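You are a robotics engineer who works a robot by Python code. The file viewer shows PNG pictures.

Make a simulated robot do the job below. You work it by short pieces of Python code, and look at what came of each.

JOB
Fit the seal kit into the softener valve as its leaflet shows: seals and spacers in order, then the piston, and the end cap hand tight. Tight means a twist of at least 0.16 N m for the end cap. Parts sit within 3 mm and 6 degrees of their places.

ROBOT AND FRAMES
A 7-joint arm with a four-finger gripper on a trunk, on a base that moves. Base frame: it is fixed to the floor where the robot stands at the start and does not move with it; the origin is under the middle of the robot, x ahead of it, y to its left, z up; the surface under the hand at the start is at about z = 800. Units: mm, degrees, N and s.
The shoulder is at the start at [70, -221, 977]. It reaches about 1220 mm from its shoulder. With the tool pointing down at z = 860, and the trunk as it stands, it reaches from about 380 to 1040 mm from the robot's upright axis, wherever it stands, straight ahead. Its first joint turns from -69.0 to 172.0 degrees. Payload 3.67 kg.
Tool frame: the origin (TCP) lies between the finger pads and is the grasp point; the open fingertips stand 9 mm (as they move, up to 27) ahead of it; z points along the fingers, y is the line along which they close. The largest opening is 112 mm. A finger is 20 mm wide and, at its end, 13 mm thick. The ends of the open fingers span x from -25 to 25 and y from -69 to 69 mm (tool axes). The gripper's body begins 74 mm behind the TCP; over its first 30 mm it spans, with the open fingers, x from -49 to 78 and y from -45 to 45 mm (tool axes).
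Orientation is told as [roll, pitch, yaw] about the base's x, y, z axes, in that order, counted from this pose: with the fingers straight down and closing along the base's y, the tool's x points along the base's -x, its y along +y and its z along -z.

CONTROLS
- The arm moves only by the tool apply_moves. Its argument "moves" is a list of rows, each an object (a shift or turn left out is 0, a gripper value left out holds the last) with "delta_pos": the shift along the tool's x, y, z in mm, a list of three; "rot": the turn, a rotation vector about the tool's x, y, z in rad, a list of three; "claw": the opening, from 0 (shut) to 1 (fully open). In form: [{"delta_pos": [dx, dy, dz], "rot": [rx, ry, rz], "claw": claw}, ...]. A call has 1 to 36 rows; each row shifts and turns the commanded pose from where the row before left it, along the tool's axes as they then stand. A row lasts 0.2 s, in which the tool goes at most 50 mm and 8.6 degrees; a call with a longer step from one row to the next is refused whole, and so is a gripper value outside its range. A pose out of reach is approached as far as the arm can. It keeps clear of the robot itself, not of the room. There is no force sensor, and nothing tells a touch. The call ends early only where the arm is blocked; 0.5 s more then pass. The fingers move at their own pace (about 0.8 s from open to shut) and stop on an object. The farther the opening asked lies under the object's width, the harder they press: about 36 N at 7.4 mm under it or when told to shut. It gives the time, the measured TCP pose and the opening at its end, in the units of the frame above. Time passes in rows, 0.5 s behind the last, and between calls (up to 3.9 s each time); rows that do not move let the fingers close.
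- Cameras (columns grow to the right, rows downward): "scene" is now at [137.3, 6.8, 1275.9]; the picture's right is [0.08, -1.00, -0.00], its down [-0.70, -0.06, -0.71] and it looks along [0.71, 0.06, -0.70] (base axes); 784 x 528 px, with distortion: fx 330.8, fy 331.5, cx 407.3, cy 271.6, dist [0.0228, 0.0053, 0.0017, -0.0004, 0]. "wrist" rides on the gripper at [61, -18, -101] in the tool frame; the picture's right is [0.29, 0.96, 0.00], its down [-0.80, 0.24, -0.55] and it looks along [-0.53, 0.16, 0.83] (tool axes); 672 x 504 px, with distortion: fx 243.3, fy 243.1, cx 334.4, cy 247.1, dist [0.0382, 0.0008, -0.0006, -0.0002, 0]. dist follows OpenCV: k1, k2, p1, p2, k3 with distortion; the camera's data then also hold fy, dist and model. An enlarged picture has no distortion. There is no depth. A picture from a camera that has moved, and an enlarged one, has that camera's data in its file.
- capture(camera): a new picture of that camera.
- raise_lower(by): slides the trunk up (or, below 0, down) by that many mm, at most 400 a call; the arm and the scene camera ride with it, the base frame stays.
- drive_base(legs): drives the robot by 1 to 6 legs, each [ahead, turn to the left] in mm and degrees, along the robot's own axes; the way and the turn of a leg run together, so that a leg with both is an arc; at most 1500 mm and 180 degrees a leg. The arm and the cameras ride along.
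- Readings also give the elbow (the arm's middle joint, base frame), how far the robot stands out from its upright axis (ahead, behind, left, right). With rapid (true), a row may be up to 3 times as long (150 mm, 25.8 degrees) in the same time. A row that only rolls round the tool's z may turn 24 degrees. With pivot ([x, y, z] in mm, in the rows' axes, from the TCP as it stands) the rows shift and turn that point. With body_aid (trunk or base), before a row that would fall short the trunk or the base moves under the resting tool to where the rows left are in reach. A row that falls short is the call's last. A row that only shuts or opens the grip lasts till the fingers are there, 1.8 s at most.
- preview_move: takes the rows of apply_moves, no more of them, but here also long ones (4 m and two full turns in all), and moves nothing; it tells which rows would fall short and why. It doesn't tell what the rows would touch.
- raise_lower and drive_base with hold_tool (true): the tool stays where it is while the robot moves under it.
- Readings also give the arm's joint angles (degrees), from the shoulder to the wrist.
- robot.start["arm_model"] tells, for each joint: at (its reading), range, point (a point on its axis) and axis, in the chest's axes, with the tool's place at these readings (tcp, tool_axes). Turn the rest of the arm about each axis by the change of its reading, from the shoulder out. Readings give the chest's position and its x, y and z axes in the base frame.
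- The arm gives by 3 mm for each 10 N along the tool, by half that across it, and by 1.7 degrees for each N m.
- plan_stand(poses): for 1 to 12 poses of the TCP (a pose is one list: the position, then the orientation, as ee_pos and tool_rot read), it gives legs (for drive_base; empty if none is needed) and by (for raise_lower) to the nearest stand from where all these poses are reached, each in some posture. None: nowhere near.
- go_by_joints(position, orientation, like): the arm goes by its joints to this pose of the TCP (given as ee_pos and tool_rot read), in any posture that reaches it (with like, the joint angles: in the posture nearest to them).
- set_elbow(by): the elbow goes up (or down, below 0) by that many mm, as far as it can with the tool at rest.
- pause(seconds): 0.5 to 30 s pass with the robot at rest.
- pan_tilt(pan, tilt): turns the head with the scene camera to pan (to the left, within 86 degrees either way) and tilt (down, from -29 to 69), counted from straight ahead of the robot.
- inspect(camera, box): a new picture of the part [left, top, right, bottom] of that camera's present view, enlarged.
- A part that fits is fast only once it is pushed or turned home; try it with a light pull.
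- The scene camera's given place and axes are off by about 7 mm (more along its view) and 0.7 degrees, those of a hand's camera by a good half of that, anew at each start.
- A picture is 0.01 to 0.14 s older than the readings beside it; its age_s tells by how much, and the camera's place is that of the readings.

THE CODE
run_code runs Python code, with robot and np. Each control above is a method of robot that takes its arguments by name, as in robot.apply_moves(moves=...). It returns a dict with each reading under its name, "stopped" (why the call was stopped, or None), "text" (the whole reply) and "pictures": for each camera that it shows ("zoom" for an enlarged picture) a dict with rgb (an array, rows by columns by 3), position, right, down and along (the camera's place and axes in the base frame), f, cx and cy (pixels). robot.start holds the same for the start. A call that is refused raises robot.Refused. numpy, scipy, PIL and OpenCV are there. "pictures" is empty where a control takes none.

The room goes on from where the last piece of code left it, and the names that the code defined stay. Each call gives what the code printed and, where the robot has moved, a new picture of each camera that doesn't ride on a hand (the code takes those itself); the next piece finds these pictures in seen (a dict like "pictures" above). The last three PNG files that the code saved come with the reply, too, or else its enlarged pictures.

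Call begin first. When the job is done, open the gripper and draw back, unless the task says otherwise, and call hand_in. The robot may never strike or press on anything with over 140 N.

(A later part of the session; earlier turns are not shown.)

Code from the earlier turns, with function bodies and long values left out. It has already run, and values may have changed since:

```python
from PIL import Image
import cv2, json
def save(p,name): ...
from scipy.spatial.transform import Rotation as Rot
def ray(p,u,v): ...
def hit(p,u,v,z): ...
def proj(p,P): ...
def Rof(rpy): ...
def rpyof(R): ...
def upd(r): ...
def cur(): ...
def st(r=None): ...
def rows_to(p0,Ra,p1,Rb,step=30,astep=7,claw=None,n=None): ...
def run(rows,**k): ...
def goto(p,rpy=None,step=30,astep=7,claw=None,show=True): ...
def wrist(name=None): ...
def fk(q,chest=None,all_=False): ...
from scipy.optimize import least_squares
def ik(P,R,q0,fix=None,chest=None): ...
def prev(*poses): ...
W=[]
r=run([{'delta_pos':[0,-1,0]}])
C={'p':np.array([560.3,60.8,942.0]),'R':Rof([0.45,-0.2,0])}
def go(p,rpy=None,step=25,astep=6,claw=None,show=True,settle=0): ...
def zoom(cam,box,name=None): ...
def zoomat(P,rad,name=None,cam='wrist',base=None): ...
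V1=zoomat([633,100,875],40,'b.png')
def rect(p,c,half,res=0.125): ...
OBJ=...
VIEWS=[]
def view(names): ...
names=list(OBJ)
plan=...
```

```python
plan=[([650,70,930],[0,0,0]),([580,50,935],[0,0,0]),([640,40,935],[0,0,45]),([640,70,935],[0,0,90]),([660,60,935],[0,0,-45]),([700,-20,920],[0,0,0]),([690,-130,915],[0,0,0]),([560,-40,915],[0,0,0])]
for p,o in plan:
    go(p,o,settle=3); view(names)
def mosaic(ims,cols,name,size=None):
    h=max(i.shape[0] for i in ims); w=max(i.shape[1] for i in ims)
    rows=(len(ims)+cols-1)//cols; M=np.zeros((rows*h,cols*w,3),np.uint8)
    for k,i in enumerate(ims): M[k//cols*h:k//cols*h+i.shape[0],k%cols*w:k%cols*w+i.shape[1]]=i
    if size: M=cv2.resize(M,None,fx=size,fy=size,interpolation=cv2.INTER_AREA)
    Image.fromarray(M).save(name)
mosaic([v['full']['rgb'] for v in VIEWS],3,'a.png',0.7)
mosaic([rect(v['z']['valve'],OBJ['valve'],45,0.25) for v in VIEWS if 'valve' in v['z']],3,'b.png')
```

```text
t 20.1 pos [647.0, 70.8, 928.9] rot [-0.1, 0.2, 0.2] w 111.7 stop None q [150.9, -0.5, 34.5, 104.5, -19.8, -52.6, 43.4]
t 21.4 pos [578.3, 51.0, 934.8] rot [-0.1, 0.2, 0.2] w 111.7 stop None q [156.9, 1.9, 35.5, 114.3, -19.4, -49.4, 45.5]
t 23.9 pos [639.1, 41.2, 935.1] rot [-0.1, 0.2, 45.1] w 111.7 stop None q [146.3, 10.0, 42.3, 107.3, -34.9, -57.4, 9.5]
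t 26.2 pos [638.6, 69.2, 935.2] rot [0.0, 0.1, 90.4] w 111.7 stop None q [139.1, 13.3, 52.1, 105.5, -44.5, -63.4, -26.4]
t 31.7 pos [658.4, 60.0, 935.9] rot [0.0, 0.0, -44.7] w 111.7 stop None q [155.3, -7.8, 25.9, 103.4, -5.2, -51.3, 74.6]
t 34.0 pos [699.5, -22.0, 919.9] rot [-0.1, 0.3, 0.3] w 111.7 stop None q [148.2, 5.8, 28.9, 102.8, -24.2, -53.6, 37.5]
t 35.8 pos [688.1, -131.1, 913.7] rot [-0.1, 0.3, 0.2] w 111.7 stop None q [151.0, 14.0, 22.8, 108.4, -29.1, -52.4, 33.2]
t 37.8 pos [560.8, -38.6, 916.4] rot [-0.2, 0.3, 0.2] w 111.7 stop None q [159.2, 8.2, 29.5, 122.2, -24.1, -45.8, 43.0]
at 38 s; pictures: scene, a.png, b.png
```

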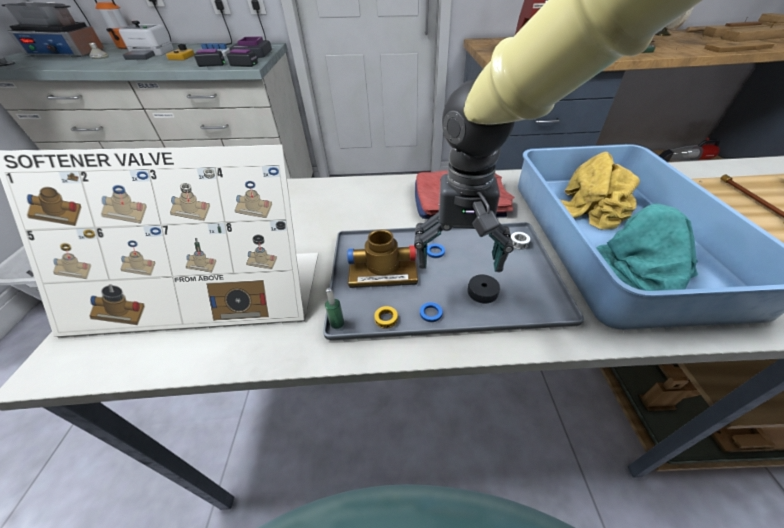

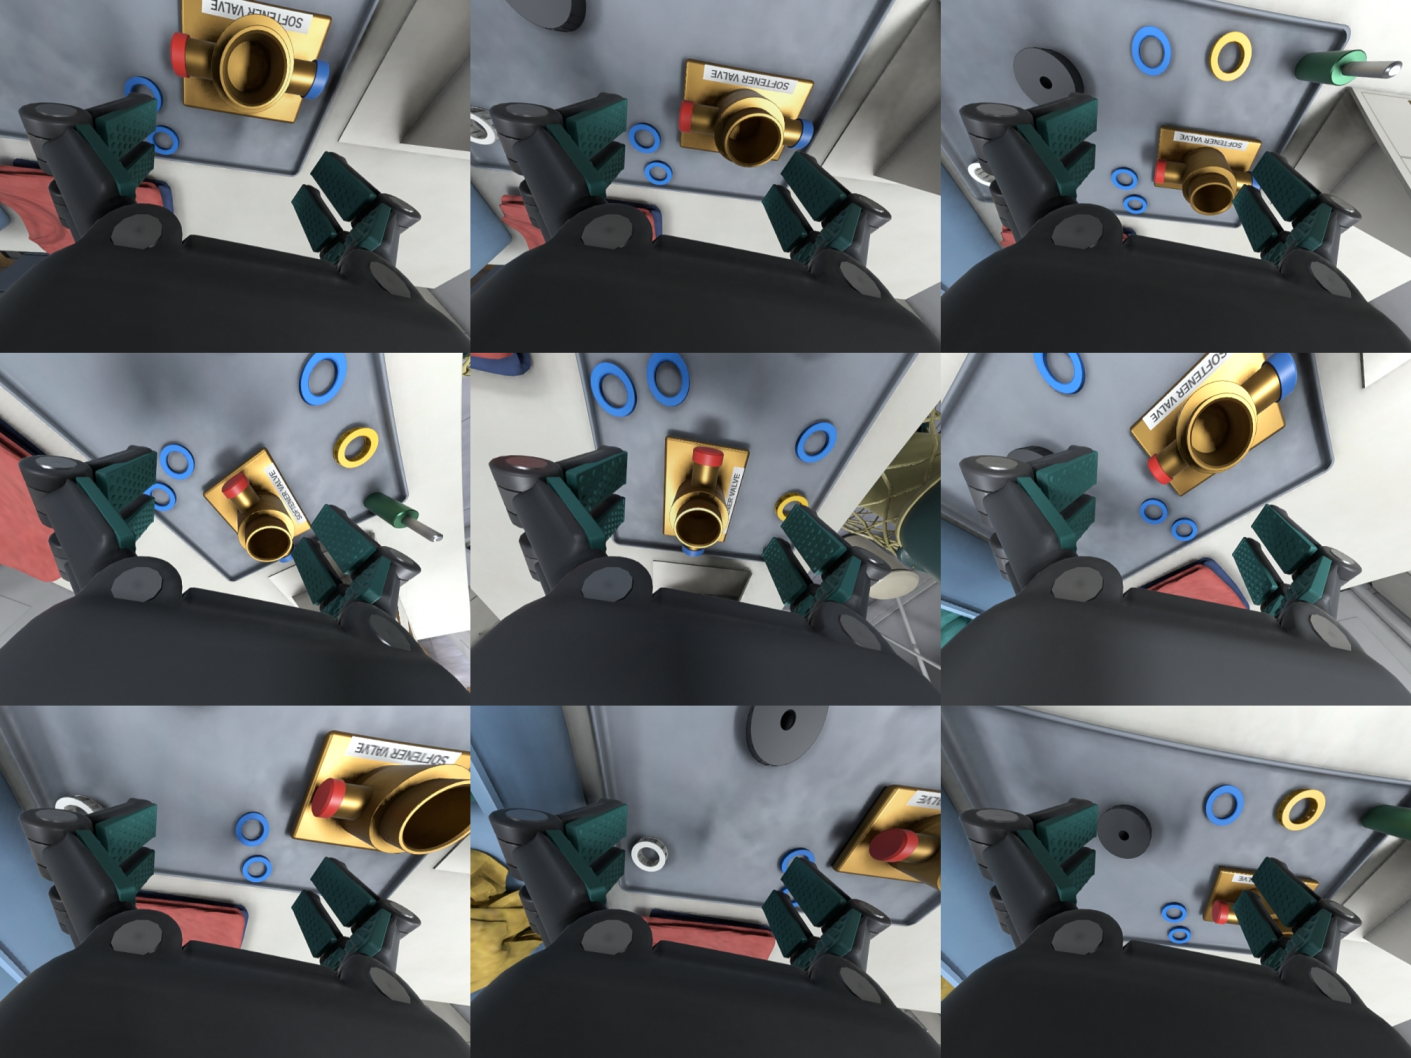

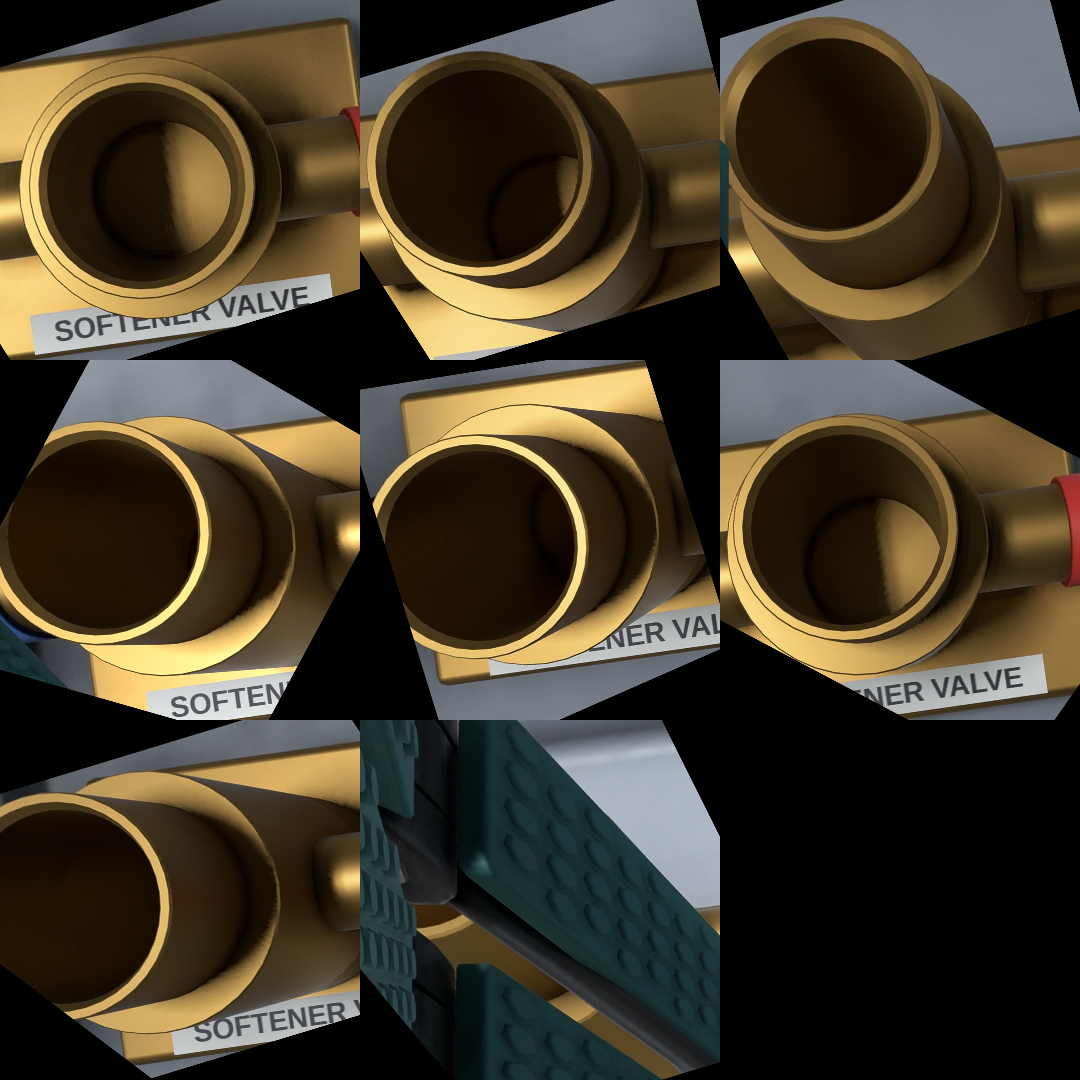

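```python
def tri(rays):
    A=np.zeros((3,3));b=np.zeros(3)
    for o,d in rays:
        M=np.eye(3)-np.outer(d,d);A+=M;b+=M@o
    P=np.linalg.solve(A,b)
    return P,[round(float(np.linalg.norm(np.cross(P-o,d))),2) for o,d in rays]
cs=[(141,185),(479-360,163),(831-720,129),(100,532-360),(477-360,546-360),(846-720,528-360),(58,905-720)]
rays=[]
for v,(u,w) in zip(VIEWS,cs):
    P=np.array([633-(w-179.5)*.25,102-(u-179.5)*.25,875]); o=np.array(v['z']['valve']['position']); d=P-o; rays.append((o,d/np.linalg.norm(d)))
P,e=tri(rays); print(P,e); OBJ['valve']=P.tolist()
mosaic([rect(v['z']['valve'],OBJ['valve'],35,0.2) for v in VIEWS[:7]],4,'a.png')
ims=[]
for n in ['s1','s2','s3','yel','white','cap']:
    for v in VIEWS:
        if n in v['z']: ims.append(rect(v['z'][n],OBJ[n],40,0.45))
        else: ims.append(np.zeros((177,177,3),np.uint8))
mosaic(ims,9,'b.png')
```

```text
[632.56083028 110.67376126 890.26644541] [1.53, 0.43, 0.77, 1.41, 2.9, 2.31, 2.5]
at 38 s; pictures: a.png, b.png
```

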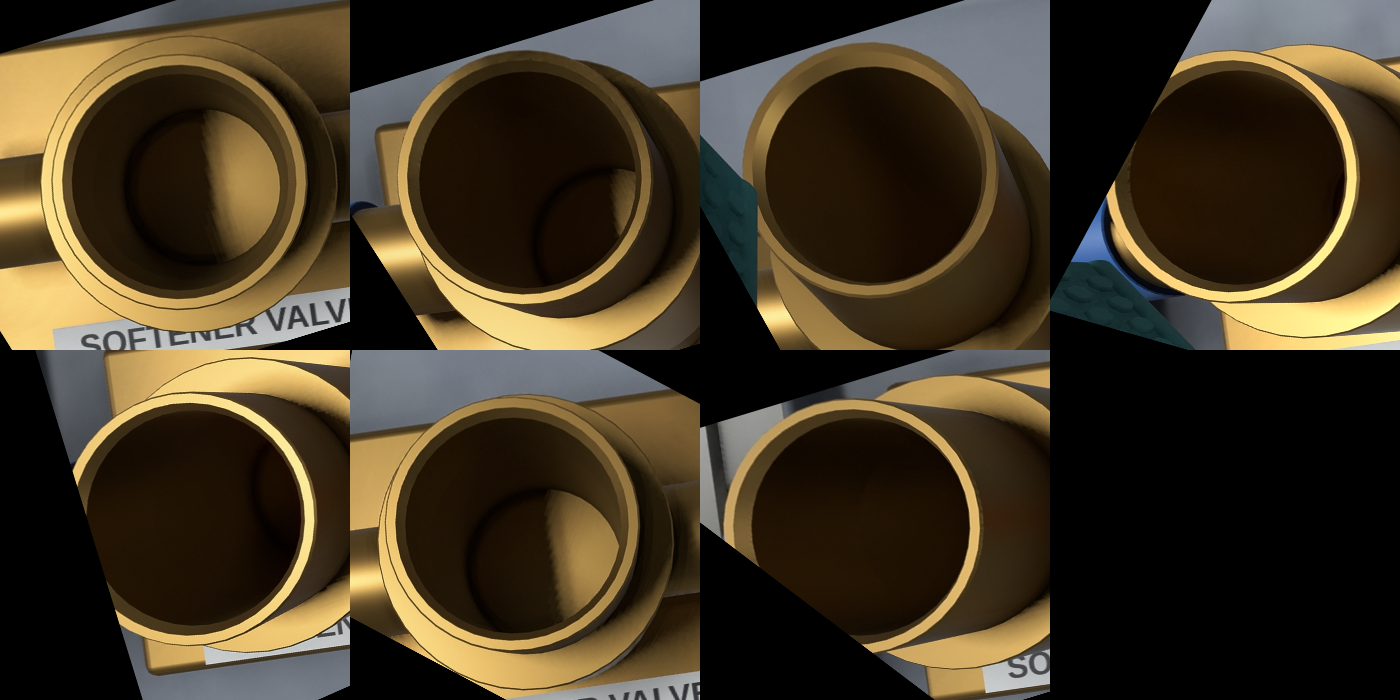

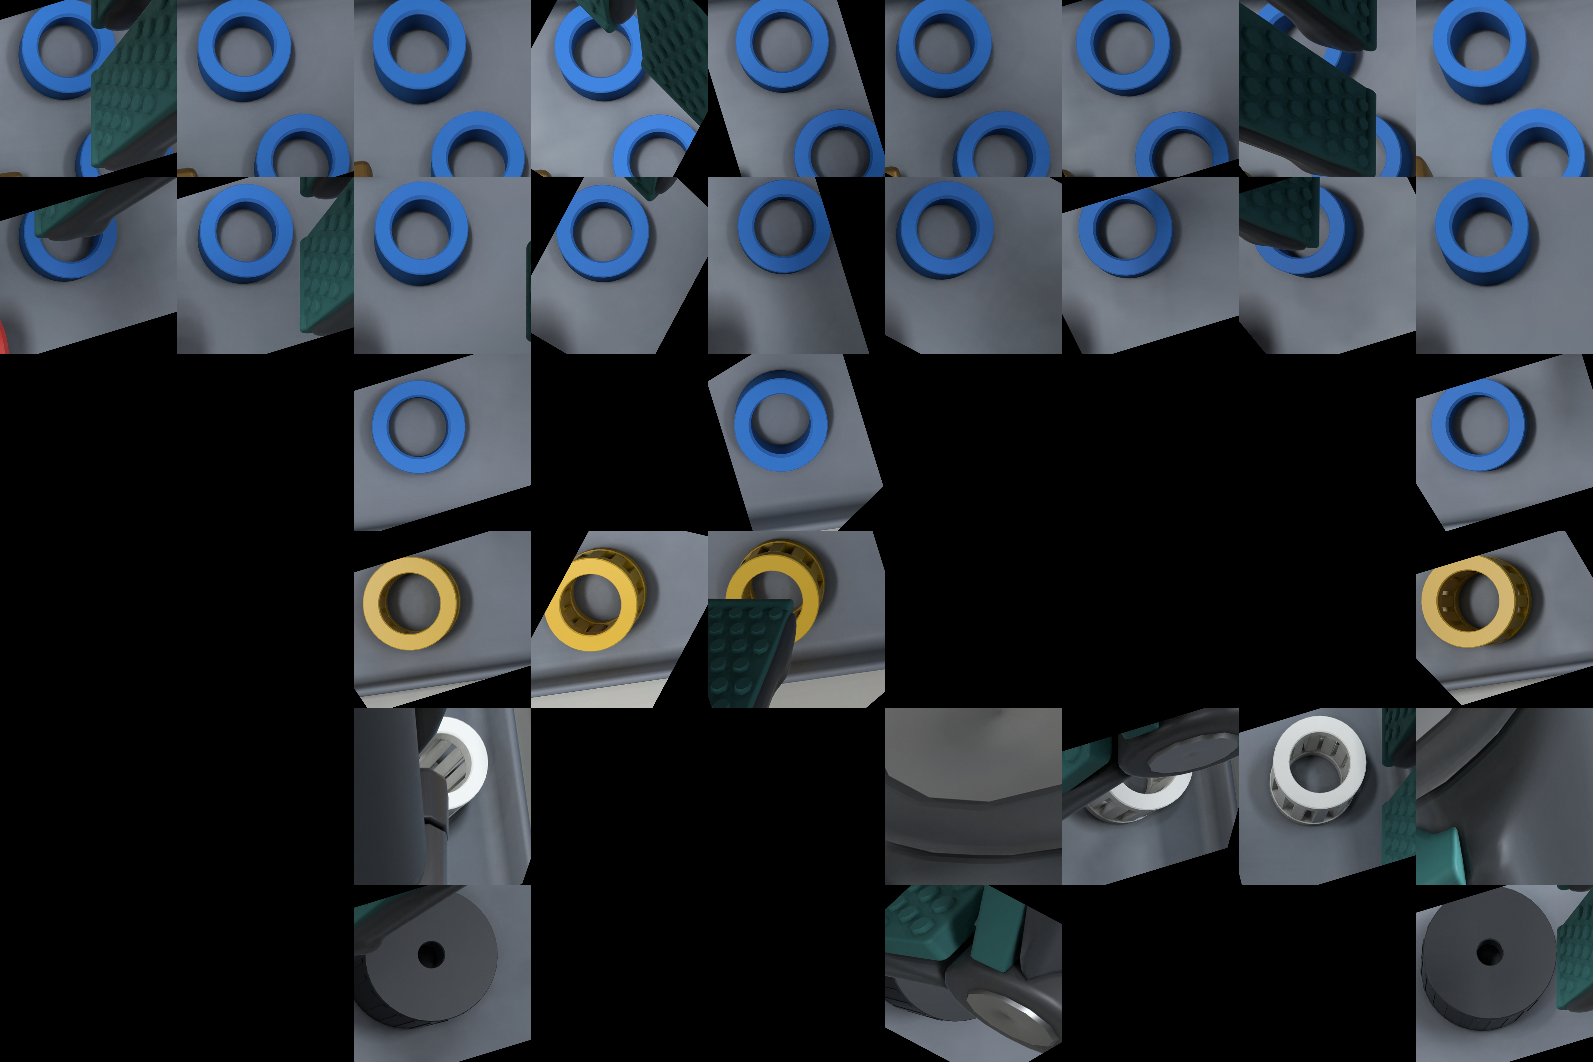

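```python
from scipy import ndimage as ndi
from scipy.optimize import minimize
def gradmaps(im,sig=1.0):
    f=np.log(im.astype(float)+12)
    valid=ndi.binary_erosion(im.sum(2)>0,iterations=4)
    gy=np.stack([ndi.gaussian_filter(f[...,k],sig,order=(1,0)) for k in range(3)],-1)*valid[...,None]
    gx=np.stack([ndi.gaussian_filter(f[...,k],sig,order=(0,1)) for k in range(3)],-1)*valid[...,None]
    return gx,gy
def circfit(p,c,radii,search=3.0,res=0.1,srange=(0.96,1.04),draw=False,angs=None):
    half=max(radii)+search+4
    im=rect(p,c,half,res); n=im.shape[0]; m=(n-1)/2
    A=np.linspace(0,2*np.pi,180,endpoint=False) if angs is None else np.radians(angs)
    ca,sa=np.cos(A),np.sin(A)
    def mk(sig):
        gx,gy=gradmaps(im,sig); gx=gx.astype(np.float32); gy=gy.astype(np.float32); cap=0.12/sig
        def score(x):
            t=0
            for r in radii:
                u=(m-(x[1]+x[2]*r*sa)/res).astype(np.float32)[None]; v=(m-(x[0]+x[2]*r*ca)/res).astype(np.float32)[None]
                a=cv2.remap(gx,u,v,cv2.INTER_LINEAR)[0]; b=cv2.remap(gy,u,v,cv2.INTER_LINEAR)[0]
                g=np.linalg.norm(a*sa[:,None]+b*ca[:,None],axis=1)
                t+=np.mean(np.log1p(g/cap*3))
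            return t
        return score
    s1=mk(2.5); best=(-1,None)
    for dx in np.arange(-search,search+.01,0.5):
        for dy in np.arange(-search,search+.01,0.5):
            for s in np.arange(srange[0],srange[1]+1e-6,0.02):
                t=s1((dx,dy,s))
                if t>best[0]: best=(t,(dx,dy,s))
    x=np.array(best[1])
    for sc_ in (s1,mk(1.2)):
        x=minimize(lambda x:-sc_(x),x,method='Nelder-Mead',options={'initial_simplex':np.vstack([x,x+[.2,0,0],x+[0,.2,0],x+[0,0,.008]]),'xatol':1e-3,'fatol':1e-5}).x
    out={'c':np.array([c[0]+x[0],c[1]+x[1],c[2]]),'s':x[2],'score':sc_(x),'o':np.array(p['position'],float)}
    out['P']=out['o']+(out['c']-out['o'])/x[2]   # place by known size
    if draw:
        im=im.copy()
        for r in radii:
            for a in A[::3]:
                cv2.circle(im,(int(round(m-(x[1]+x[2]*r*np.sin(a))/res)),int(round(m-(x[0]+x[2]*r*np.cos(a))/res))),1,(255,0,0),-1)
        out['im']=im
    return out
def profile(p,c,r0,r1,res=0.05):
    rs=np.arange(r0,r1,res); A=np.linspace(0,2*np.pi,360,endpoint=False)
    P=np.stack([c[0]+rs[None]*np.cos(A)[:,None],c[1]+rs[None]*np.sin(A)[:,None],np.full((360,len(rs)),c[2])],-1)
    uv=proj(p,P.reshape(-1,3)).astype(np.float32).reshape(360,len(rs),2)
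    im=cv2.remap(p['rgb'],uv[...,0],uv[...,1],cv2.INTER_LINEAR)
    g=np.linalg.norm(ndi.gaussian_filter1d(np.log(im+12.),1.5,axis=1,order=1),axis=2); g=np.median(g,0)
    pk=[(round(rs[i],2),round(g[i],4)) for i in range(1,len(g)-1) if g[i]>g[i-1] and g[i]>=g[i+1] and g[i]>0.005]
    return pk
f=circfit(VIEWS[0]['z']['valve'],OBJ['valve'],[23.2,25.3],draw=True); print(f['c'],f['s']); print(profile(VIEWS[0]['z']['valve'],f['c'],18,28))
g=circfit(VIEWS[2]['z']['s3'],[520,5.5,810],[14.3,21],draw=True); print(g['c'],g['s']); print(profile(VIEWS[2]['z']['s3'],g['c'],10,24))
h=circfit(VIEWS[2]['z']['yel'],[500,88,815],[14,21],draw=True); print(h['c'],h['s']); print(profile(VIEWS[2]['z']['yel'],h['c'],10,24))
mosaic([f['im'],g['im'],h['im']],3,'a.png',0.8)
```

```text
[631.04969239 109.82851756 890.26644541] 1.0070441297933836
[(np.float64(18.1), np.float64(0.0084)), (np.float64(18.45), np.float64(0.0092)), (np.float64(18.65), np.float64(0.0086)), (np.float64(18.75), np.float64(0.0086)), (np.float64(18.9), np.float64(0.0083)), (np.float64(19.0), np.float64(0.0086)), (np.float64(19.1), np.float64(0.0084)), (np.float64(19.25), np.float64(0.0093)), (np.float64(19.4), np.float64(0.0093)), (np.float64(19.65), np.float64(0.0101)), (np.float64(19.85), np.float64(0.0121)), (np.float64(20.05), np.float64(0.0106)), (np.float64(20.2), np.float64(0.0101)), (np.float64(20.45), np.float64(0.0098)), (np.float64(20.75), np.float64(0.0081)), (np.float64(21.55), np.float64(0.0965)), (np.float64(23.3), np.float64(0.3136)), (np.float64(25.25), np.float64(0.2406)), (np.float64(25.55), np.float64(0.179)), (np.float64(27.6), np.float64(0.0113)), (np.float64(27.7), np.float64(0.0114)), (np.float64(27.85), np.float64(0.0127))]
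[519.98752803   5.70655499 810.        ] 1.0106367521637605
[(np.float64(10.4), np.float64(0.0073)), (np.float64(10.7), np.float64(0.0093)), (np.float64(10.8), np.float64(0.0095)), (np.float64(10.95), np.float64(0.0095)), (np.float64(11.3), np.float64(0.0116)), (np.float64(11.5), np.float64(0.0126)), (np.float64(11.65), np.float64(0.0123)), (np.float64(11.8), np.float64(0.0122)), (np.float64(11.9), np.float64(0.0116)), (np.float64(12.6), np.float64(0.0291)), (np.float64(13.4), np.float64(0.1698)), (np.float64(13.5), np.float64(0.167)), (np.float64(14.55), np.float64(0.0851)), (np.float64(20.7), np.float64(0.0691)), (np.float64(21.05), np.float64(0.0905)), (np.float64(21.9), np.float64(0.009)), (np.float64(22.0), np.float64(0.009)), (np.float64(22.25), np.float64(0.0097)), (np.float64(22.4), np.float64(0.0095)), (np.float64(22.7), np.float64(0.0085)), (np.float64(23.0), np.float64(0.0081)), (np.float64(23.15), np.float64(0.0079)), (np.float64(23.3), np.float64(0.007)), (np.float64(23.65), np.float64(0.0056))]
[499.96816973  88.57678775 815.        ] 0.9962941207951137
[(np.float64(10.2), np.float64(0.0118)), (np.float64(10.35), np.float64(0.0118)), (np.float64(10.45), np.float64(0.012)), (np.float64(10.65), np.float64(0.0134)), (np.float64(10.95), np.float64(0.0148)), (np.float64(11.05), np.float64(0.0162)), (np.float64(11.75), np.float64(0.0117)), (np.float64(12.45), np.float64(0.0121)), (np.float64(12.65), np.float64(0.0132)), (np.float64(12.9), np.float64(0.0134)), (np.float64(13.5), np.float64(0.0836)), (np.float64(14.0), np.float64(0.161)), (np.float64(20.9), np.float64(0.1212)), (np.float64(21.3), np.float64(0.046)), (np.float64(21.85), np.float64(0.0074)), (np.float64(21.95), np.float64(0.0071)), (np.float64(22.05), np.float64(0.0072)), (np.float64(22.15), np.float64(0.0072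)), (np.float64(22.3), np.float64(0.007)), (np.float64(22.4), np.float64(0.0072)), (np.float64(22.7), np.float64(0.0066)), (np.float64(22.8), np.float64(0.0061)), (np.float64(23.1), np.float64(0.007)), (np.float64(23.35), np.float64(0.0052)), (np.float64(23.45), np.float64(0.0052))]
at 38 s; pictures: a.png
```

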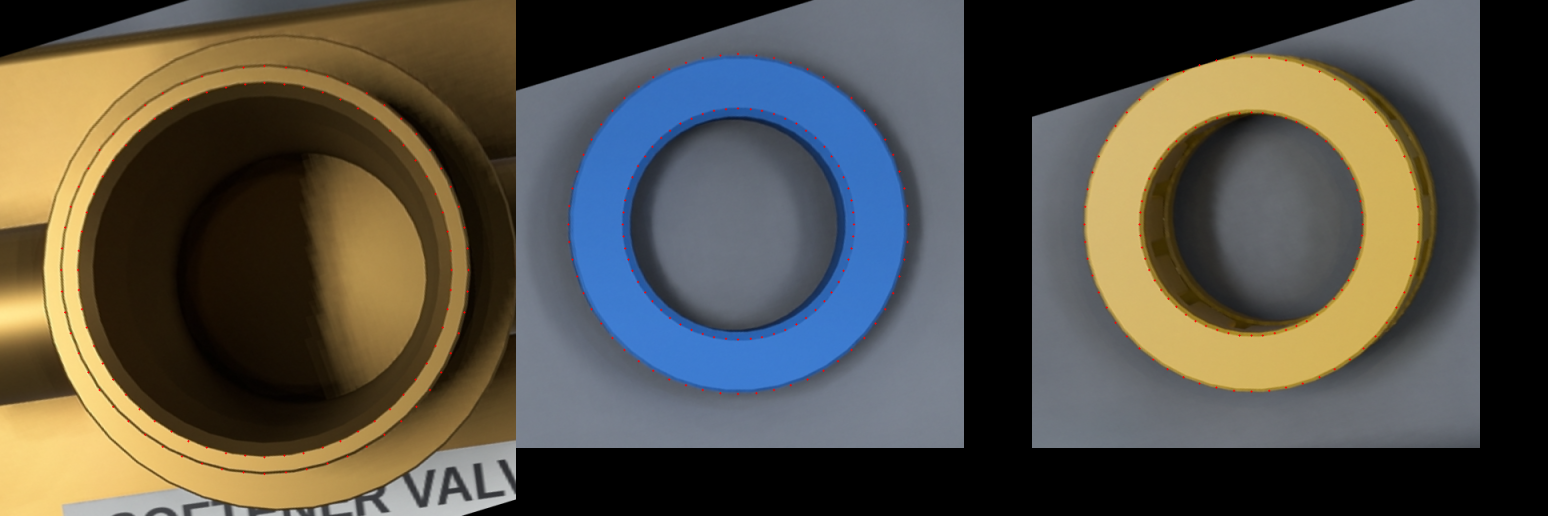

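```python
OBJ.update({'s1':[749,26.5,810],'s2':[697,0.5,810],'s3':[520,5.6,810],'yel':[500,88.5,815],'white':[745,-189,820],'cap':[582,-96.5,822]})
RAD={'valve':[23.3,25.25],'s1':[14.55,20.7],'s2':[14.55,20.7],'s3':[14.55,20.7],'yel':[14.0,20.9],'white':[14.0,20.9],'cap':[6.0,30]}
good={'valve':[0,1,2,3,4,5,6],'s1':[0,1,2,3,4,5,6,8],'s2':[1,2,3,4,5,6,8],'s3':[2,4,8],'yel':[2,3,8],'white':[7]}
OBS=[];ims=[]
for n,l in good.items():
    for i in l:
        f=circfit(VIEWS[i]['z'][n],OBJ[n],RAD[n],search=4,draw=True,srange=(0.98,1.02)); f['n']=n; f['i']=i; OBS.append(f)
        ims.append(cv2.resize(f['im'],(260,260),interpolation=cv2.INTER_AREA))
        print(n,i,f['c'].round(2),round(f['s'],4),round(f['score'],2),f['P'].round(1))
mosaic(ims,6,'a.png')
for v in VIEWS:
    ps=[v['full']]+list(v['z'].values())
    print(v['cmd'][0],v['tcp'][0],[p['position'].tolist() for p in ps][:3])
```

```text
valve 0 [631.16 109.79 890.27] 1.0019 5.24 [631.2 109.8 890.5]
valve 1 [632.12 110.78 890.27] 1.0033 4.93 [632.  110.6 890.7]
valve 2 [633.84 111.76 890.27] 1.0032 3.46 [633.5 111.5 890.7]
valve 3 [632.3  109.51 890.27] 0.9941 4.45 [632.4 110.2 889.4]
valve 4 [633.72 107.94 890.27] 0.9952 4.65 [633.6 108.4 889.6]
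valve 5 [632.75 113.24 890.27] 0.9979 5.18 [632.8 113.3 890. ]
valve 6 [632.11 115.33 890.27] 1.0115 3.94 [632.2 113.6 891.8]
s1 0 [748.88  24.85 810.  ] 0.9994 2.2 [749.   24.8 809.9]
s1 1 [749.08  25.38 810.  ] 1.0162 2.48 [746.5  25.8 813.5]
s1 2 [750.31  26.32 810.  ] 1.0179 2.39 [746.2  26.4 814. ]
s1 3 [748.72  24.43 810.  ] 0.9925 2.08 [749.8  24.7 808.3]
s1 4 [751.05  22.52 810.  ] 0.996 2.88 [751.4  22.6 809.1]
s1 5 [750.29  28.73 810.  ] 1.0149 2.42 [748.1  29.6 813.3]
s1 6 [750.37  28.51 810.  ] 1.0046 2.84 [749.9  28.2 811. ]
s1 8 [751.51  27.17 810.  ] 1.0205 2.31 [746.5  25.5 814.1]
s2 1 [697.23  -0.86 810.  ] 1.0146 2.49 [ 6.956e+02 -1.000e-01  8.132e+02]
s2 2 [ 6.9843e+02 -5.0000e-02  8.1000e+02] 1.0155 2.35 [6.957e+02 4.000e-01 8.135e+02]
s2 3 [697.27  -1.77 810.  ] 0.9933 2.64 [697.9  -1.7 808.5]
s2 4 [699.39  -3.89 810.  ] 0.9986 2.55 [699.5  -3.9 809.7]
s2 5 [698.71   2.2  810.  ] 0.9982 2.63 [698.9   2.  809.6]
s2 6 [698.29   1.98 810.  ] 1.003 2.37 [698.1   1.9 810.6]
s2 8 [6.9953e+02 8.0000e-01 8.1000e+02] 1.0174 2.28 [ 6.961e+02 -2.000e-01  8.135e+02]
s3 2 [519.98   5.65 810.  ] 0.9995 2.9 [520.    5.6 809.9]
s3 4 [520.92   1.97 810.  ] 1.0167 2.55 [523.2   2.1 813.7]
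s3 8 [521.11   6.99 810.  ] 1.002 3.04 [521.1   6.9 810.4]
yel 2 [499.99  88.58 815.  ] 0.9994 3.84 [500.   88.6 814.9]
yel 3 [499.63  86.58 815.  ] 0.9818 3.24 [497.6  88.5 810.9]
yel 8 [501.33  90.18 815.  ] 1.0018 3.7 [501.3  89.9 815.4]
white 7 [ 741.43 -189.55  820.  ] 1.0048 3.16 [ 740.9 -189.4  820.9]
[690. 112. 935.] [687.  112.5 933.7] [[627.5, 93.5, 1036.3], [627.5, 93.5, 1036.3], [627.5, 93.5, 1036.3]]
[650.  70. 930.] [647.   70.8 928.9] [[586.1, 52.1, 1031.1], [586.1, 52.1, 1031.1], [586.1, 52.1, 1031.1]]
[580.  50. 935.] [578.3  51.  934.8] [[517.3, 31.8, 1037.1], [517.3, 31.8, 1037.1], [517.3, 31.8, 1037.1]]
[640.  40. 935.] [639.1  41.2 935.1] [[608.9, -14.5, 1034.4], [608.9, -14.5, 1034.4], [608.9, -14.5, 1034.4]]
[640.  70. 935.] [638.6  69.2 935.2] [[657.3, 10.0, 1035.8], [657.3, 10.0, 1035.8], [657.3, 10.0, 1035.8]]
[660.  60. 935.] [658.4  60.  935.9] [[602.7, 90.4, 1036.1], [602.7, 90.4, 1036.1], [602.7, 90.4, 1036.1]]
[700. -20. 920.] [699.5 -22.  919.9] [[639.9, -39.4, 1021.9], [639.9, -39.4, 1021.9], [639.9, -39.4, 1021.9]]
[ 690. -130.  915.] [ 688.1 -131.1  913.7] [[628.0, -149.5, 1015.6], [628.0, -149.5, 1015.6], [628.0, -149.5, 1015.6]]
[560. -40. 915.] [560.8 -38.6 916.4] [[499.4, -57.7, 1016.9], [499.4, -57.7, 1016.9], [499.4, -57.7, 1016.9]]
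at 38 s; pictures: a.png
```

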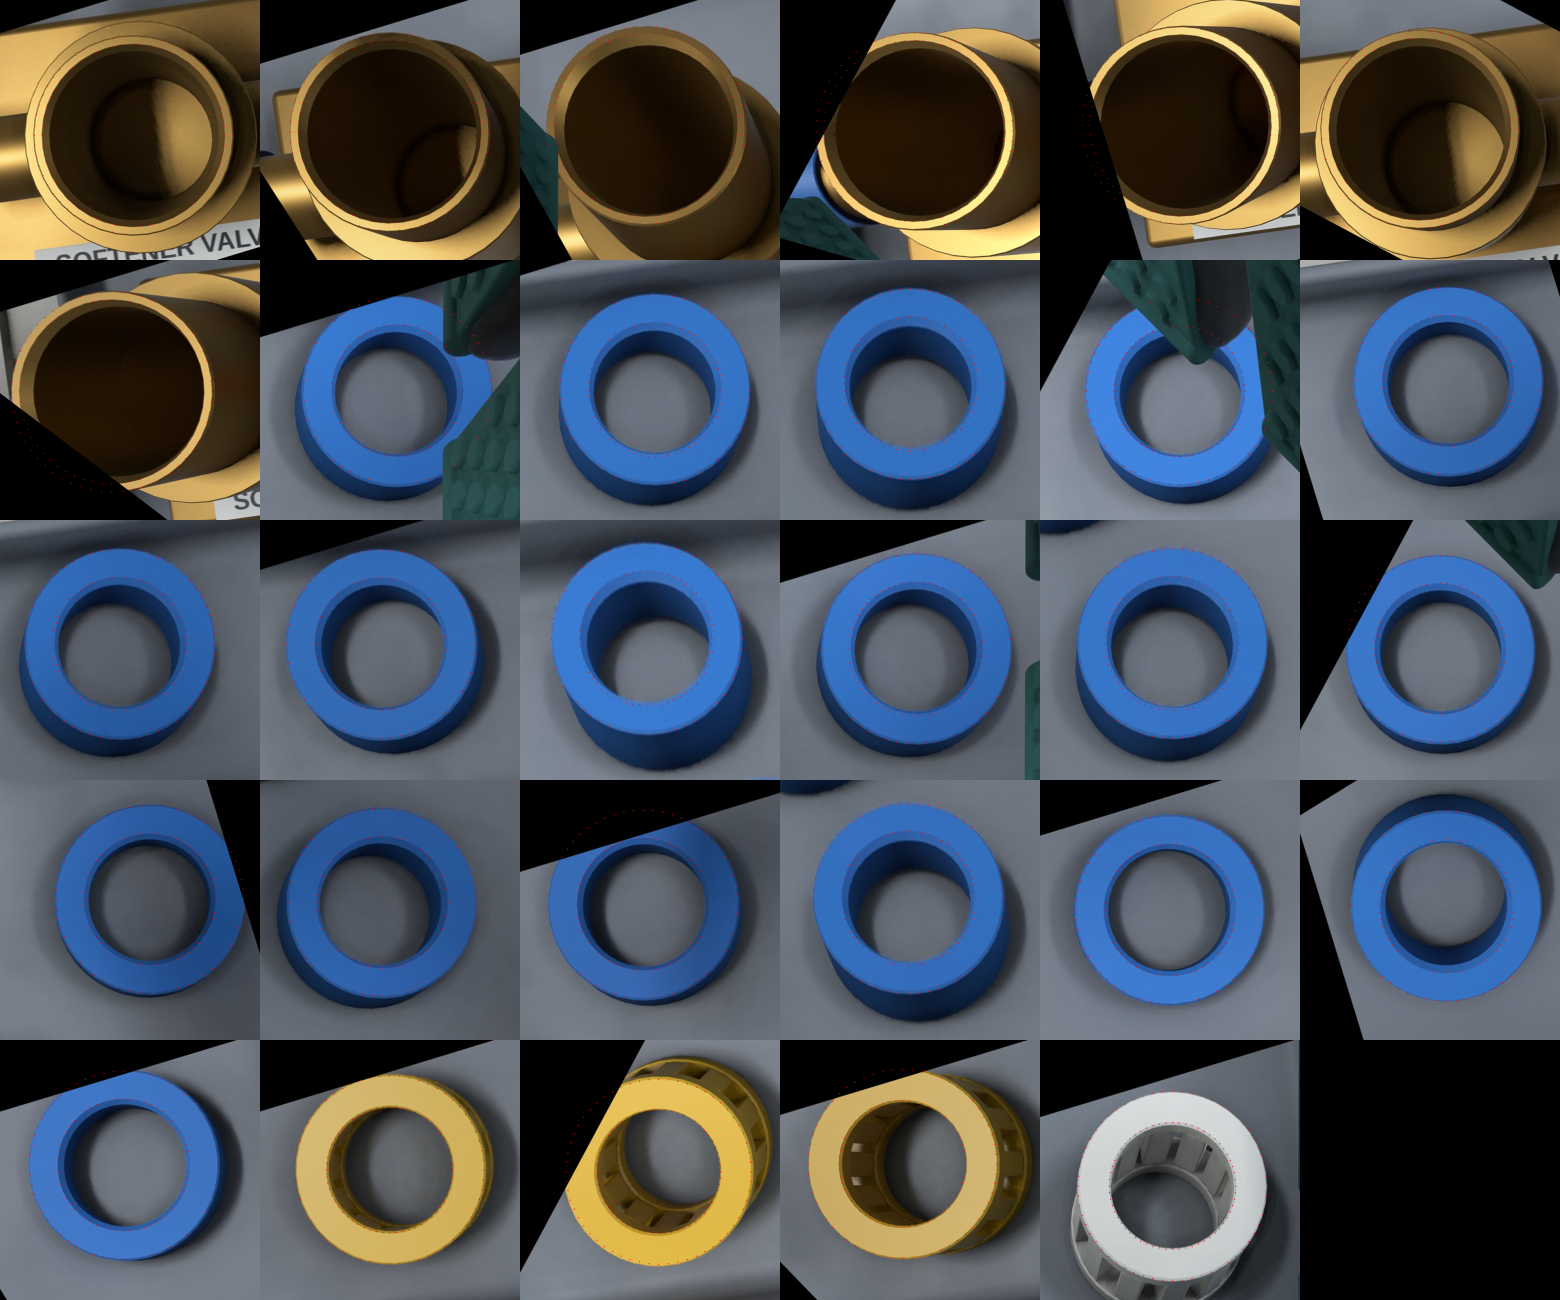

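```python
np.set_printoptions(suppress=True,precision=2,linewidth=160)
def camR(p):
    M=np.stack([p['right'],p['down'],p['along']],1); U,_,Vt=np.linalg.svd(M); return U@Vt
# nominal camera mount in the tool frame
offs=[v['tcp'][1].T@(v['full']['position']-v['tcp'][0]) for v in VIEWS]; print(np.array(offs)); T_C=np.mean(offs,0)
R_C=Rot.from_matrix([v['tcp'][1].T@camR(v['full']) for v in VIEWS]).mean().as_matrix()
print(T_C,[np.degrees(Rot.from_matrix(R_C.T@v['tcp'][1].T@camR(v['full'])).magnitude()).round(2) for v in VIEWS])
onames=list(good)
def ba(OBS,VIEWS):
    nv=len(VIEWS)
    def unpack(x): return x[:3],x[3:6],x[6:6+6*nv].reshape(nv,6),x[6+6*nv:-1].reshape(-1,3),x[-1]
    def f(x):
        dt,dr,pv,ob,ks=unpack(x); e=[dt/3,dr/np.radians(0.4),(pv[:,:3]/0.7).ravel(),(pv[:,3:]/np.radians(0.08)).ravel()]
        for o in OBS:
            v=VIEWS[o['i']]; Rc=camR(v['full']); Rt=v['tcp'][1]
            oc=(v['full']['position']+v['tcp'][0]+Rt@T_C)/2
            d=Rc.T@(o['c']-o['o']); dist=np.linalg.norm(d)/o['s']; d/=np.linalg.norm(d)
            R=Rot.from_rotvec(pv[o['i'],3:]).as_matrix()@Rc@Rot.from_rotvec(dr).as_matrix()
            q=R.T@(ob[onames.index(o['n'])]-(oc+Rt@dt+pv[o['i'],:3]))
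            e.append(np.cross(d,q)/0.2)
            if o['n']=='valve': e.append([(q@d-dist*ks)/0.4])
        zs=[ob[onames.index(n)][2] for n in('s1','s2','s3')]; e.append(np.diff(zs)/0.3)
        e.append([(ob[onames.index('white')][2]-820)/3])
        return np.concatenate(e)
    x0=np.r_[np.zeros(6+6*nv),np.ravel([OBJ[n] for n in onames]),1]
    s=least_squares(f,x0,loss='soft_l1',x_scale='jac'); cov=np.linalg.inv(s.jac.T@s.jac); sd=np.sqrt(np.diag(cov))
    return unpack(s.x),unpack(sd),s
(dt,dr,pv,ob,ks),sd,s=ba(OBS,VIEWS)
print('dt',dt,sd[0],'dr',np.degrees(dr),np.degrees(sd[1]),'ks',ks,sd[4],s.cost)
for n,o,e in zip(onames,ob,sd[3]): print(n,o,e)
for v,p in zip(VIEWS,pv):
    Rt=v['tcp'][1]; oc=(v['full']['position']+v['tcp'][0]+Rt@T_C)/2+p[:3]; t=oc-Rt@T_C
    print(p[:3],np.degrees(p[3:]),'true-cmd',t-v['cmd'][0],'true-read',t-v['tcp'][0])
```

```text
[[  60.1   -19.15 -102.22]
 [  61.32  -18.67 -101.95]
 [  61.42  -19.17 -102.05]
 [  61.12  -18.1   -99.06]
 [  59.5   -18.29 -100.5 ]
 [  60.97  -17.57 -100.2 ]
 [  60.22  -17.27 -101.66]
 [  60.7   -18.37 -101.55]
 [  61.99  -19.24 -100.11]]
[  60.82  -18.42 -101.03] [np.float64(0.1), np.float64(0.08), np.float64(0.11), np.float64(0.18), np.float64(0.2), np.float64(0.19), np.float64(0.12), np.float64(0.1), np.float64(0.17)]
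dt [-3.31  0.1   0.05] [0.66 0.62 3.  ] dr [-0.07 -0.11 -0.32] [0.1  0.16 0.21] ks 0.9757691783350181 0.004731058289359579 4.362140541116879
valve [634.5  109.32 893.69] [0.56 0.58 3.09]
s1 [750.45  26.26 814.22] [0.78 0.7  3.2 ]
s2 [699.64   0.16 814.21] [0.64 0.62 3.19]
s3 [524.46   5.29 814.2 ] [0.73 0.73 3.19]
yel [504.68  86.27 819.25] [0.79 0.82 3.23]
white [ 745.38 -189.89  820.  ] [2.73 1.33 3.  ]
[0.17 0.06 0.14] [ 0.01  0.01 -0.  ] true-cmd [-2.46  0.2  -0.56] true-read [ 0.54 -0.3   0.74]
[-0.    0.28  0.19] [ 0.01 -0.02  0.04] true-cmd [-3.25  0.96 -0.45] true-read [-0.25  0.16  0.65]
[ 0.2  -0.43 -0.07] [-0.02 -0.02 -0.01] true-cmd [-1.8   0.19  0.24] true-read [-0.1  -0.81  0.44]
[-0.06 -0.24  0.03] [-0.02 -0.01 -0.01] true-cmd [-1.18  0.96 -0.85] true-read [-0.28 -0.24 -0.95]
[0.09 0.35 0.13] [ 0.02  0.01 -0.01] true-cmd [-1.38  0.2   0.06] true-read [ 0.02  1.   -0.14]
[ 0.39 -0.21 -0.06] [ 0.   -0.01 -0.03] true-cmd [-0.97  0.15  0.42] true-read [ 0.63  0.15 -0.48]
[-0.61  0.27 -0.12] [-0.    0.03 -0.01] true-cmd [-0.81 -1.15  0.09] true-read [-0.31  0.85  0.19]
[ 0. -0.  0.] [-0. -0. -0.] true-cmd [-1.84 -1.07 -1.04] true-read [0.06 0.03 0.26]
[-0.29 -0.07 -0.25] [-0.01  0.01  0.05] true-cmd [-0.07  0.92  0.69] true-read [-0.87 -0.48 -0.71]
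at 38 s; pictures: none, as the robot has not moved
```

```python
DT=dt.copy(); DR=dr.copy()
for n,o in zip(onames,ob): OBJ[n]=o.tolist()
go([640,-100,930],[0,0,0],settle=2)
FT={}
def tooled(p):
    q=dict(p); R=R_C@Rot.from_rotvec(DR).as_matrix(); q['position']=T_C+DT; q['right'],q['down'],q['along']=R.T; return q
def claw(mm,n=1):
    r=run([{'claw':float(np.clip(mm/112,0,1))}]*n); return r['width']
w=wrist()
FT['openL']=zoom('wrist',[130,120,330,270],'a.png'); FT['openR']=zoom('wrist',[390,190,550,310],'b.png')
print(claw(42)); print(upd(robot.pause(seconds=1))['width'])
FT['42']=zoom('wrist',[250,150,450,300],'c.png')
```

```text
t 39.4 pos [638.6, -99.0, 928.5] rot [-0.1, 0.3, 0.2] w 111.7 stop None q [155.3, 12.5, 24.8, 113.9, -27.1, -51.2, 36.4]
41.6
41.6
at 41 s; pictures: scene, a.png, b.png, c.png
```

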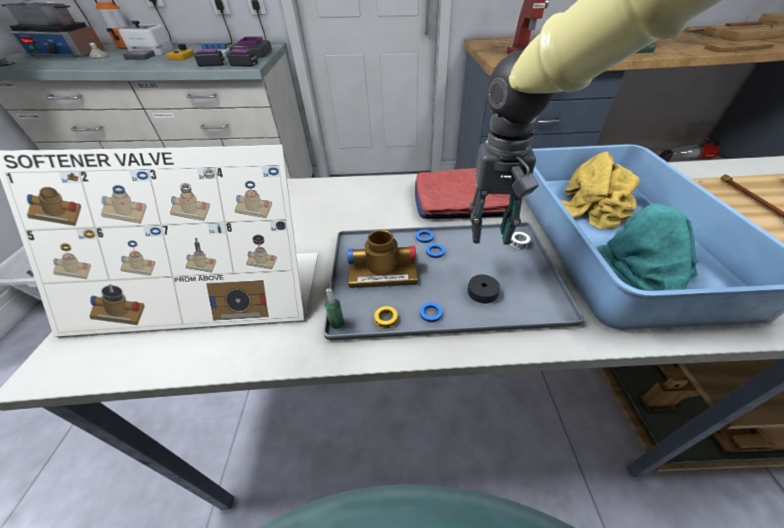

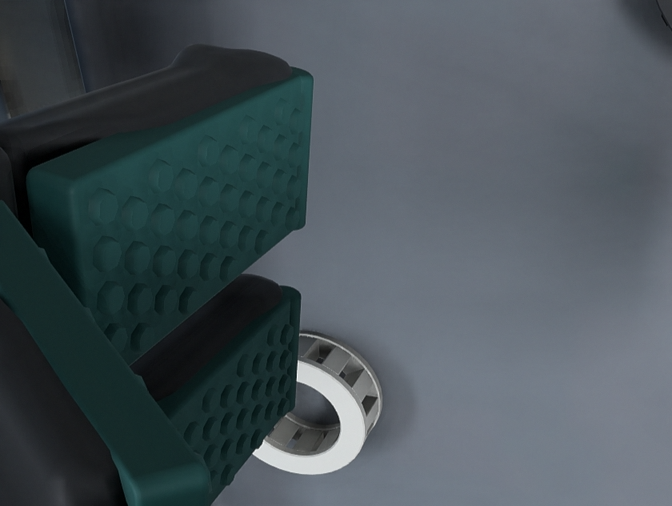

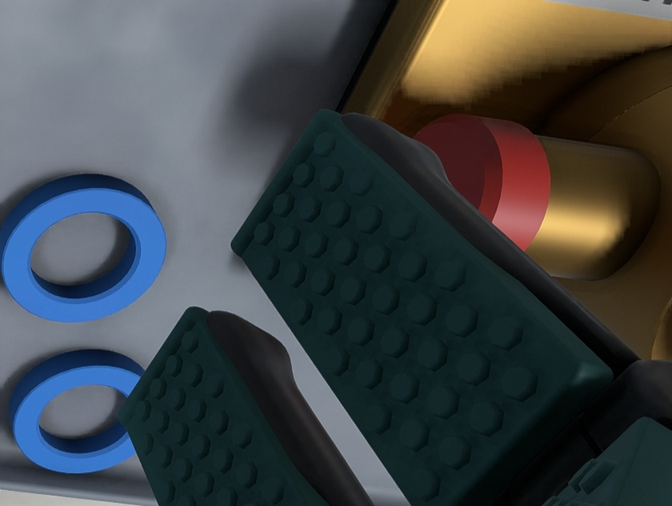

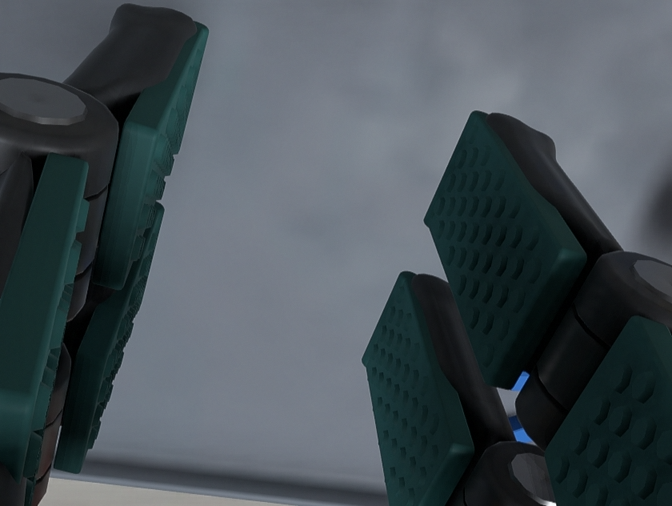

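```python
def tips(pl,L,pr,Rr,w):
    out=[]
    for l,r in zip(L,Rr):
        z=least_squares(lambda z:[hit(tooled(pr),*r,z[0])[1]-hit(tooled(pl),*l,z[0])[1]-w],[10]).x[0]
        print(hit(tooled(pl),*l,z),hit(tooled(pr),*r,z))
tips(FT['openL'],[(314,71),(305,228),(301,289)],FT['openR'],[(319,108),(230,246),(189,305)],111.7)
print()
tips(FT['42'],[(210,25),(177,152),(164,205)],FT['42'],[(473,110),(423,223),(402,271)],41.6)
for z in (22,24,26,28):
    print(z,[hit(tooled(FT['42']),*r,z) for r in [(210,25),(473,110),(423,223),(402,271),(361,362)]])
print([hit(tooled(FT['openR']),*r,9) for r in [(319,108),(230,246),(189,305),(117,413)]])
```

```text
[ 25.67 -55.64   5.78] [24.87 56.06  5.78]
[  5.28 -55.62   5.42] [ 5.17 56.08  5.42]
[ -4.03 -55.77   5.53] [-4.61 55.93  5.53]

[ 25.58 -20.53  22.5 ] [25.12 21.07 22.5 ]
[  5.55 -20.81  21.72] [ 5.36 20.79 21.72]
[ -3.92 -20.82  21.6 ] [-4.11 20.78 21.6 ]
22 [array([ 25.71, -20.52,  22.  ]), array([25.25, 20.91, 22.  ]), array([ 5.24, 20.88, 22.  ]), array([-4.31, 20.91, 22.  ]), array([-24.58,  20.76,  22.  ])]
24 [array([ 25.2 , -20.56,  24.  ]), array([24.72, 21.55, 24.  ]), array([ 4.39, 21.52, 24.  ]), array([-5.31, 21.55, 24.  ]), array([-25.92,  21.39,  24.  ])]
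26 [array([ 24.68, -20.6 ,  26.  ]), array([24.2 , 22.18, 26.  ]), array([ 3.54, 22.16, 26.  ]), array([-6.32, 22.19, 26.  ]), array([-27.25,  22.03,  26.  ])]
28 [array([ 24.16, -20.63,  28.  ]), array([23.67, 22.82, 28.  ]), array([ 2.69, 22.8 , 28.  ]), array([-7.32, 22.82, 28.  ]), array([-28.59,  22.67,  28.  ])]
[array([23.88, 58.3 ,  9.  ]), array([ 3.41, 58.59,  9.  ]), array([-6.64, 58.35,  9.  ]), array([-27.14,  58.29,   9.  ])]
at 41 s; pictures: none, as the robot has not moved
```

```python
DT[2]+=3.0
for n in onames: OBJ[n][2]-=3
def fixcam(p,extra=np.zeros(3)):
    q=dict(p); Rt=p['tcp'][1]; R=camR(p)@Rot.from_rotvec(DR).as_matrix()
    q['position']=(np.array(p['position'])+p['tcp'][0]+Rt@T_C)/2+Rt@DT+extra; q['right'],q['down'],q['along']=R.T; return q
RAD={'valve':[22.75,24.65],'s1':[14.28,20.35],'s2':[14.28,20.35],'s3':[14.28,20.35],'yel':[13.75,20.5],'white':[13.75,20.5]}
def heightscan(p,c,r,zs,side):
    # edge strength of the circle of radius r under c, on the side near (+1) or far (-1) from the camera
    o=p['position']; a0=np.arctan2(o[1]-c[1],o[0]-c[0])+(0 if side>0 else np.pi); A=a0+np.radians(np.linspace(-45,45,60))
    P=np.stack([np.broadcast_to(c[0]+r*np.cos(A)[:,None],(60,len(zs))),np.broadcast_to(c[1]+r*np.sin(A)[:,None],(60,len(zs))),np.broadcast_to(c[2]-zs[None],(60,len(zs)))],-1)
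    uv=proj(p,P.reshape(-1,3)).astype(np.float32).reshape(60,len(zs),2)
    im=cv2.remap(p['rgb'],uv[...,0],uv[...,1],cv2.INTER_LINEAR)
    g=np.median(np.linalg.norm(ndi.gaussian_filter1d(np.log(im+12.),2,axis=1,order=1),axis=2),0)
    pk=[(float(round(zs[i],1)),float(round(g[i],3))) for i in range(1,len(g)-1) if g[i]>g[i-1] and g[i]>=g[i+1]]
    return sorted(sorted(pk,key=lambda t:-t[1])[:5])
for n,i,r,side,zm in [('s1',2,20.7,1,14),('s1',8,20.7,1,14),('s2',8,20.7,1,14),('s3',4,20.7,1,14),('yel',8,20.7,1,20),('yel',3,20.7,1,20),('white',7,20.7,1,26),('valve',1,21.3,-1,80),('valve',5,21.3,-1,80),('valve',2,24.65,1,40),('valve',4,24.65,1,40)]:
    p=fixcam(VIEWS[i]['z'][n]); c0=OBJ[n] if n!='white' else [744,-190,821]
    f=circfit(p,c0,RAD[n],search=3,srange=(0.98,1.02))
    print(n,i,f['c'],round(f['s'],3),f['P'],heightscan(p,f['c'],r*f['s'],np.arange(0,zm,0.1),side))
w=wrist(); save(w,'a.png')
ims=[rect(fixcam(VIEWS[k]['full']),[630,40,812],180,0.5) for k in (1,4)]
for im in ims:
    for g in range(-150,151,50):
        cv2.line(im,(360+2*g,0),(360+2*g,719),(255,255,255),1); cv2.line(im,(0,360+2*g),(719,360+2*g),(255,255,255),1)
        cv2.putText(im,str(40-g),(362+2*g,12),0,0.45,(255,0,0),1); cv2.putText(im,str(630-g),(2,358+2*g),0,0.45,(255,0,0),1)
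mosaic(ims,2,'b.png')
```

```text
s1 2 [750.17  26.82 811.22] 1.017 [746.28  26.91 814.99] [(0.3, 0.03), (4.3, 0.011), (4.9, 0.012), (5.2, 0.012), (6.8, 0.163)]
s1 8 [751.22  26.3  811.22] 1.02 [746.26  24.63 815.29] [(0.2, 0.028), (4.7, 0.015), (5.1, 0.014), (5.3, 0.013), (6.9, 0.169)]
s2 8 [700.25   0.17 811.21] 1.018 [696.84  -0.82 814.72] [(0.2, 0.027), (4.8, 0.012), (5.4, 0.015), (6.7, 0.174), (7.6, 0.056)]
s3 4 [524.57   4.84 811.2 ] 1.012 [526.17   4.93 813.87] [(4.4, 0.011), (4.9, 0.014), (6.4, 0.163), (7.4, 0.03), (8.9, 0.01)]
yel 8 [505.15  86.6  816.25] 0.996 [505.15  87.16 815.48] [(0.7, 0.182), (9.3, 0.062), (9.6, 0.116), (10.8, 0.132), (12.9, 0.086)]
yel 3 [504.72  86.51 816.25] 0.981 [502.65  88.43 812.06] [(0.7, 0.187), (3.1, 0.064), (9.5, 0.139), (10.7, 0.136), (12.8, 0.086)]
white 7 [ 743.02 -189.07  821.  ] 1.005 [ 742.46 -188.87  821.96] [(0.2, 0.023), (13.4, 0.087), (14.8, 0.136), (16.9, 0.052), (17.9, 0.024)]
valve 1 [634.47 108.91 890.69] 0.997 [634.58 109.06 890.32] [(1.6, 0.268), (55.6, 0.019), (56.2, 0.02), (57.3, 0.026), (62.4, 0.019)]
valve 5 [634.02 109.56 890.69] 0.999 [634.04 109.58 890.59] [(1.5, 0.183), (2.3, 0.023), (56.8, 0.019), (57.3, 0.019), (57.5, 0.019)]
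valve 2 [634.31 109.85 890.69] 0.999 [634.43 109.94 890.53] [(0.2, 0.065), (1.0, 0.11), (19.1, 0.031), (20.0, 0.191), (32.3, 0.025)]
valve 4 [634.42 108.79 890.69] 0.998 [634.38 108.95 890.45] [(0.2, 0.159), (1.2, 0.104), (20.4, 0.123), (21.3, 0.027), (38.7, 0.042)]
at 41 s; pictures: a.png, b.png
```

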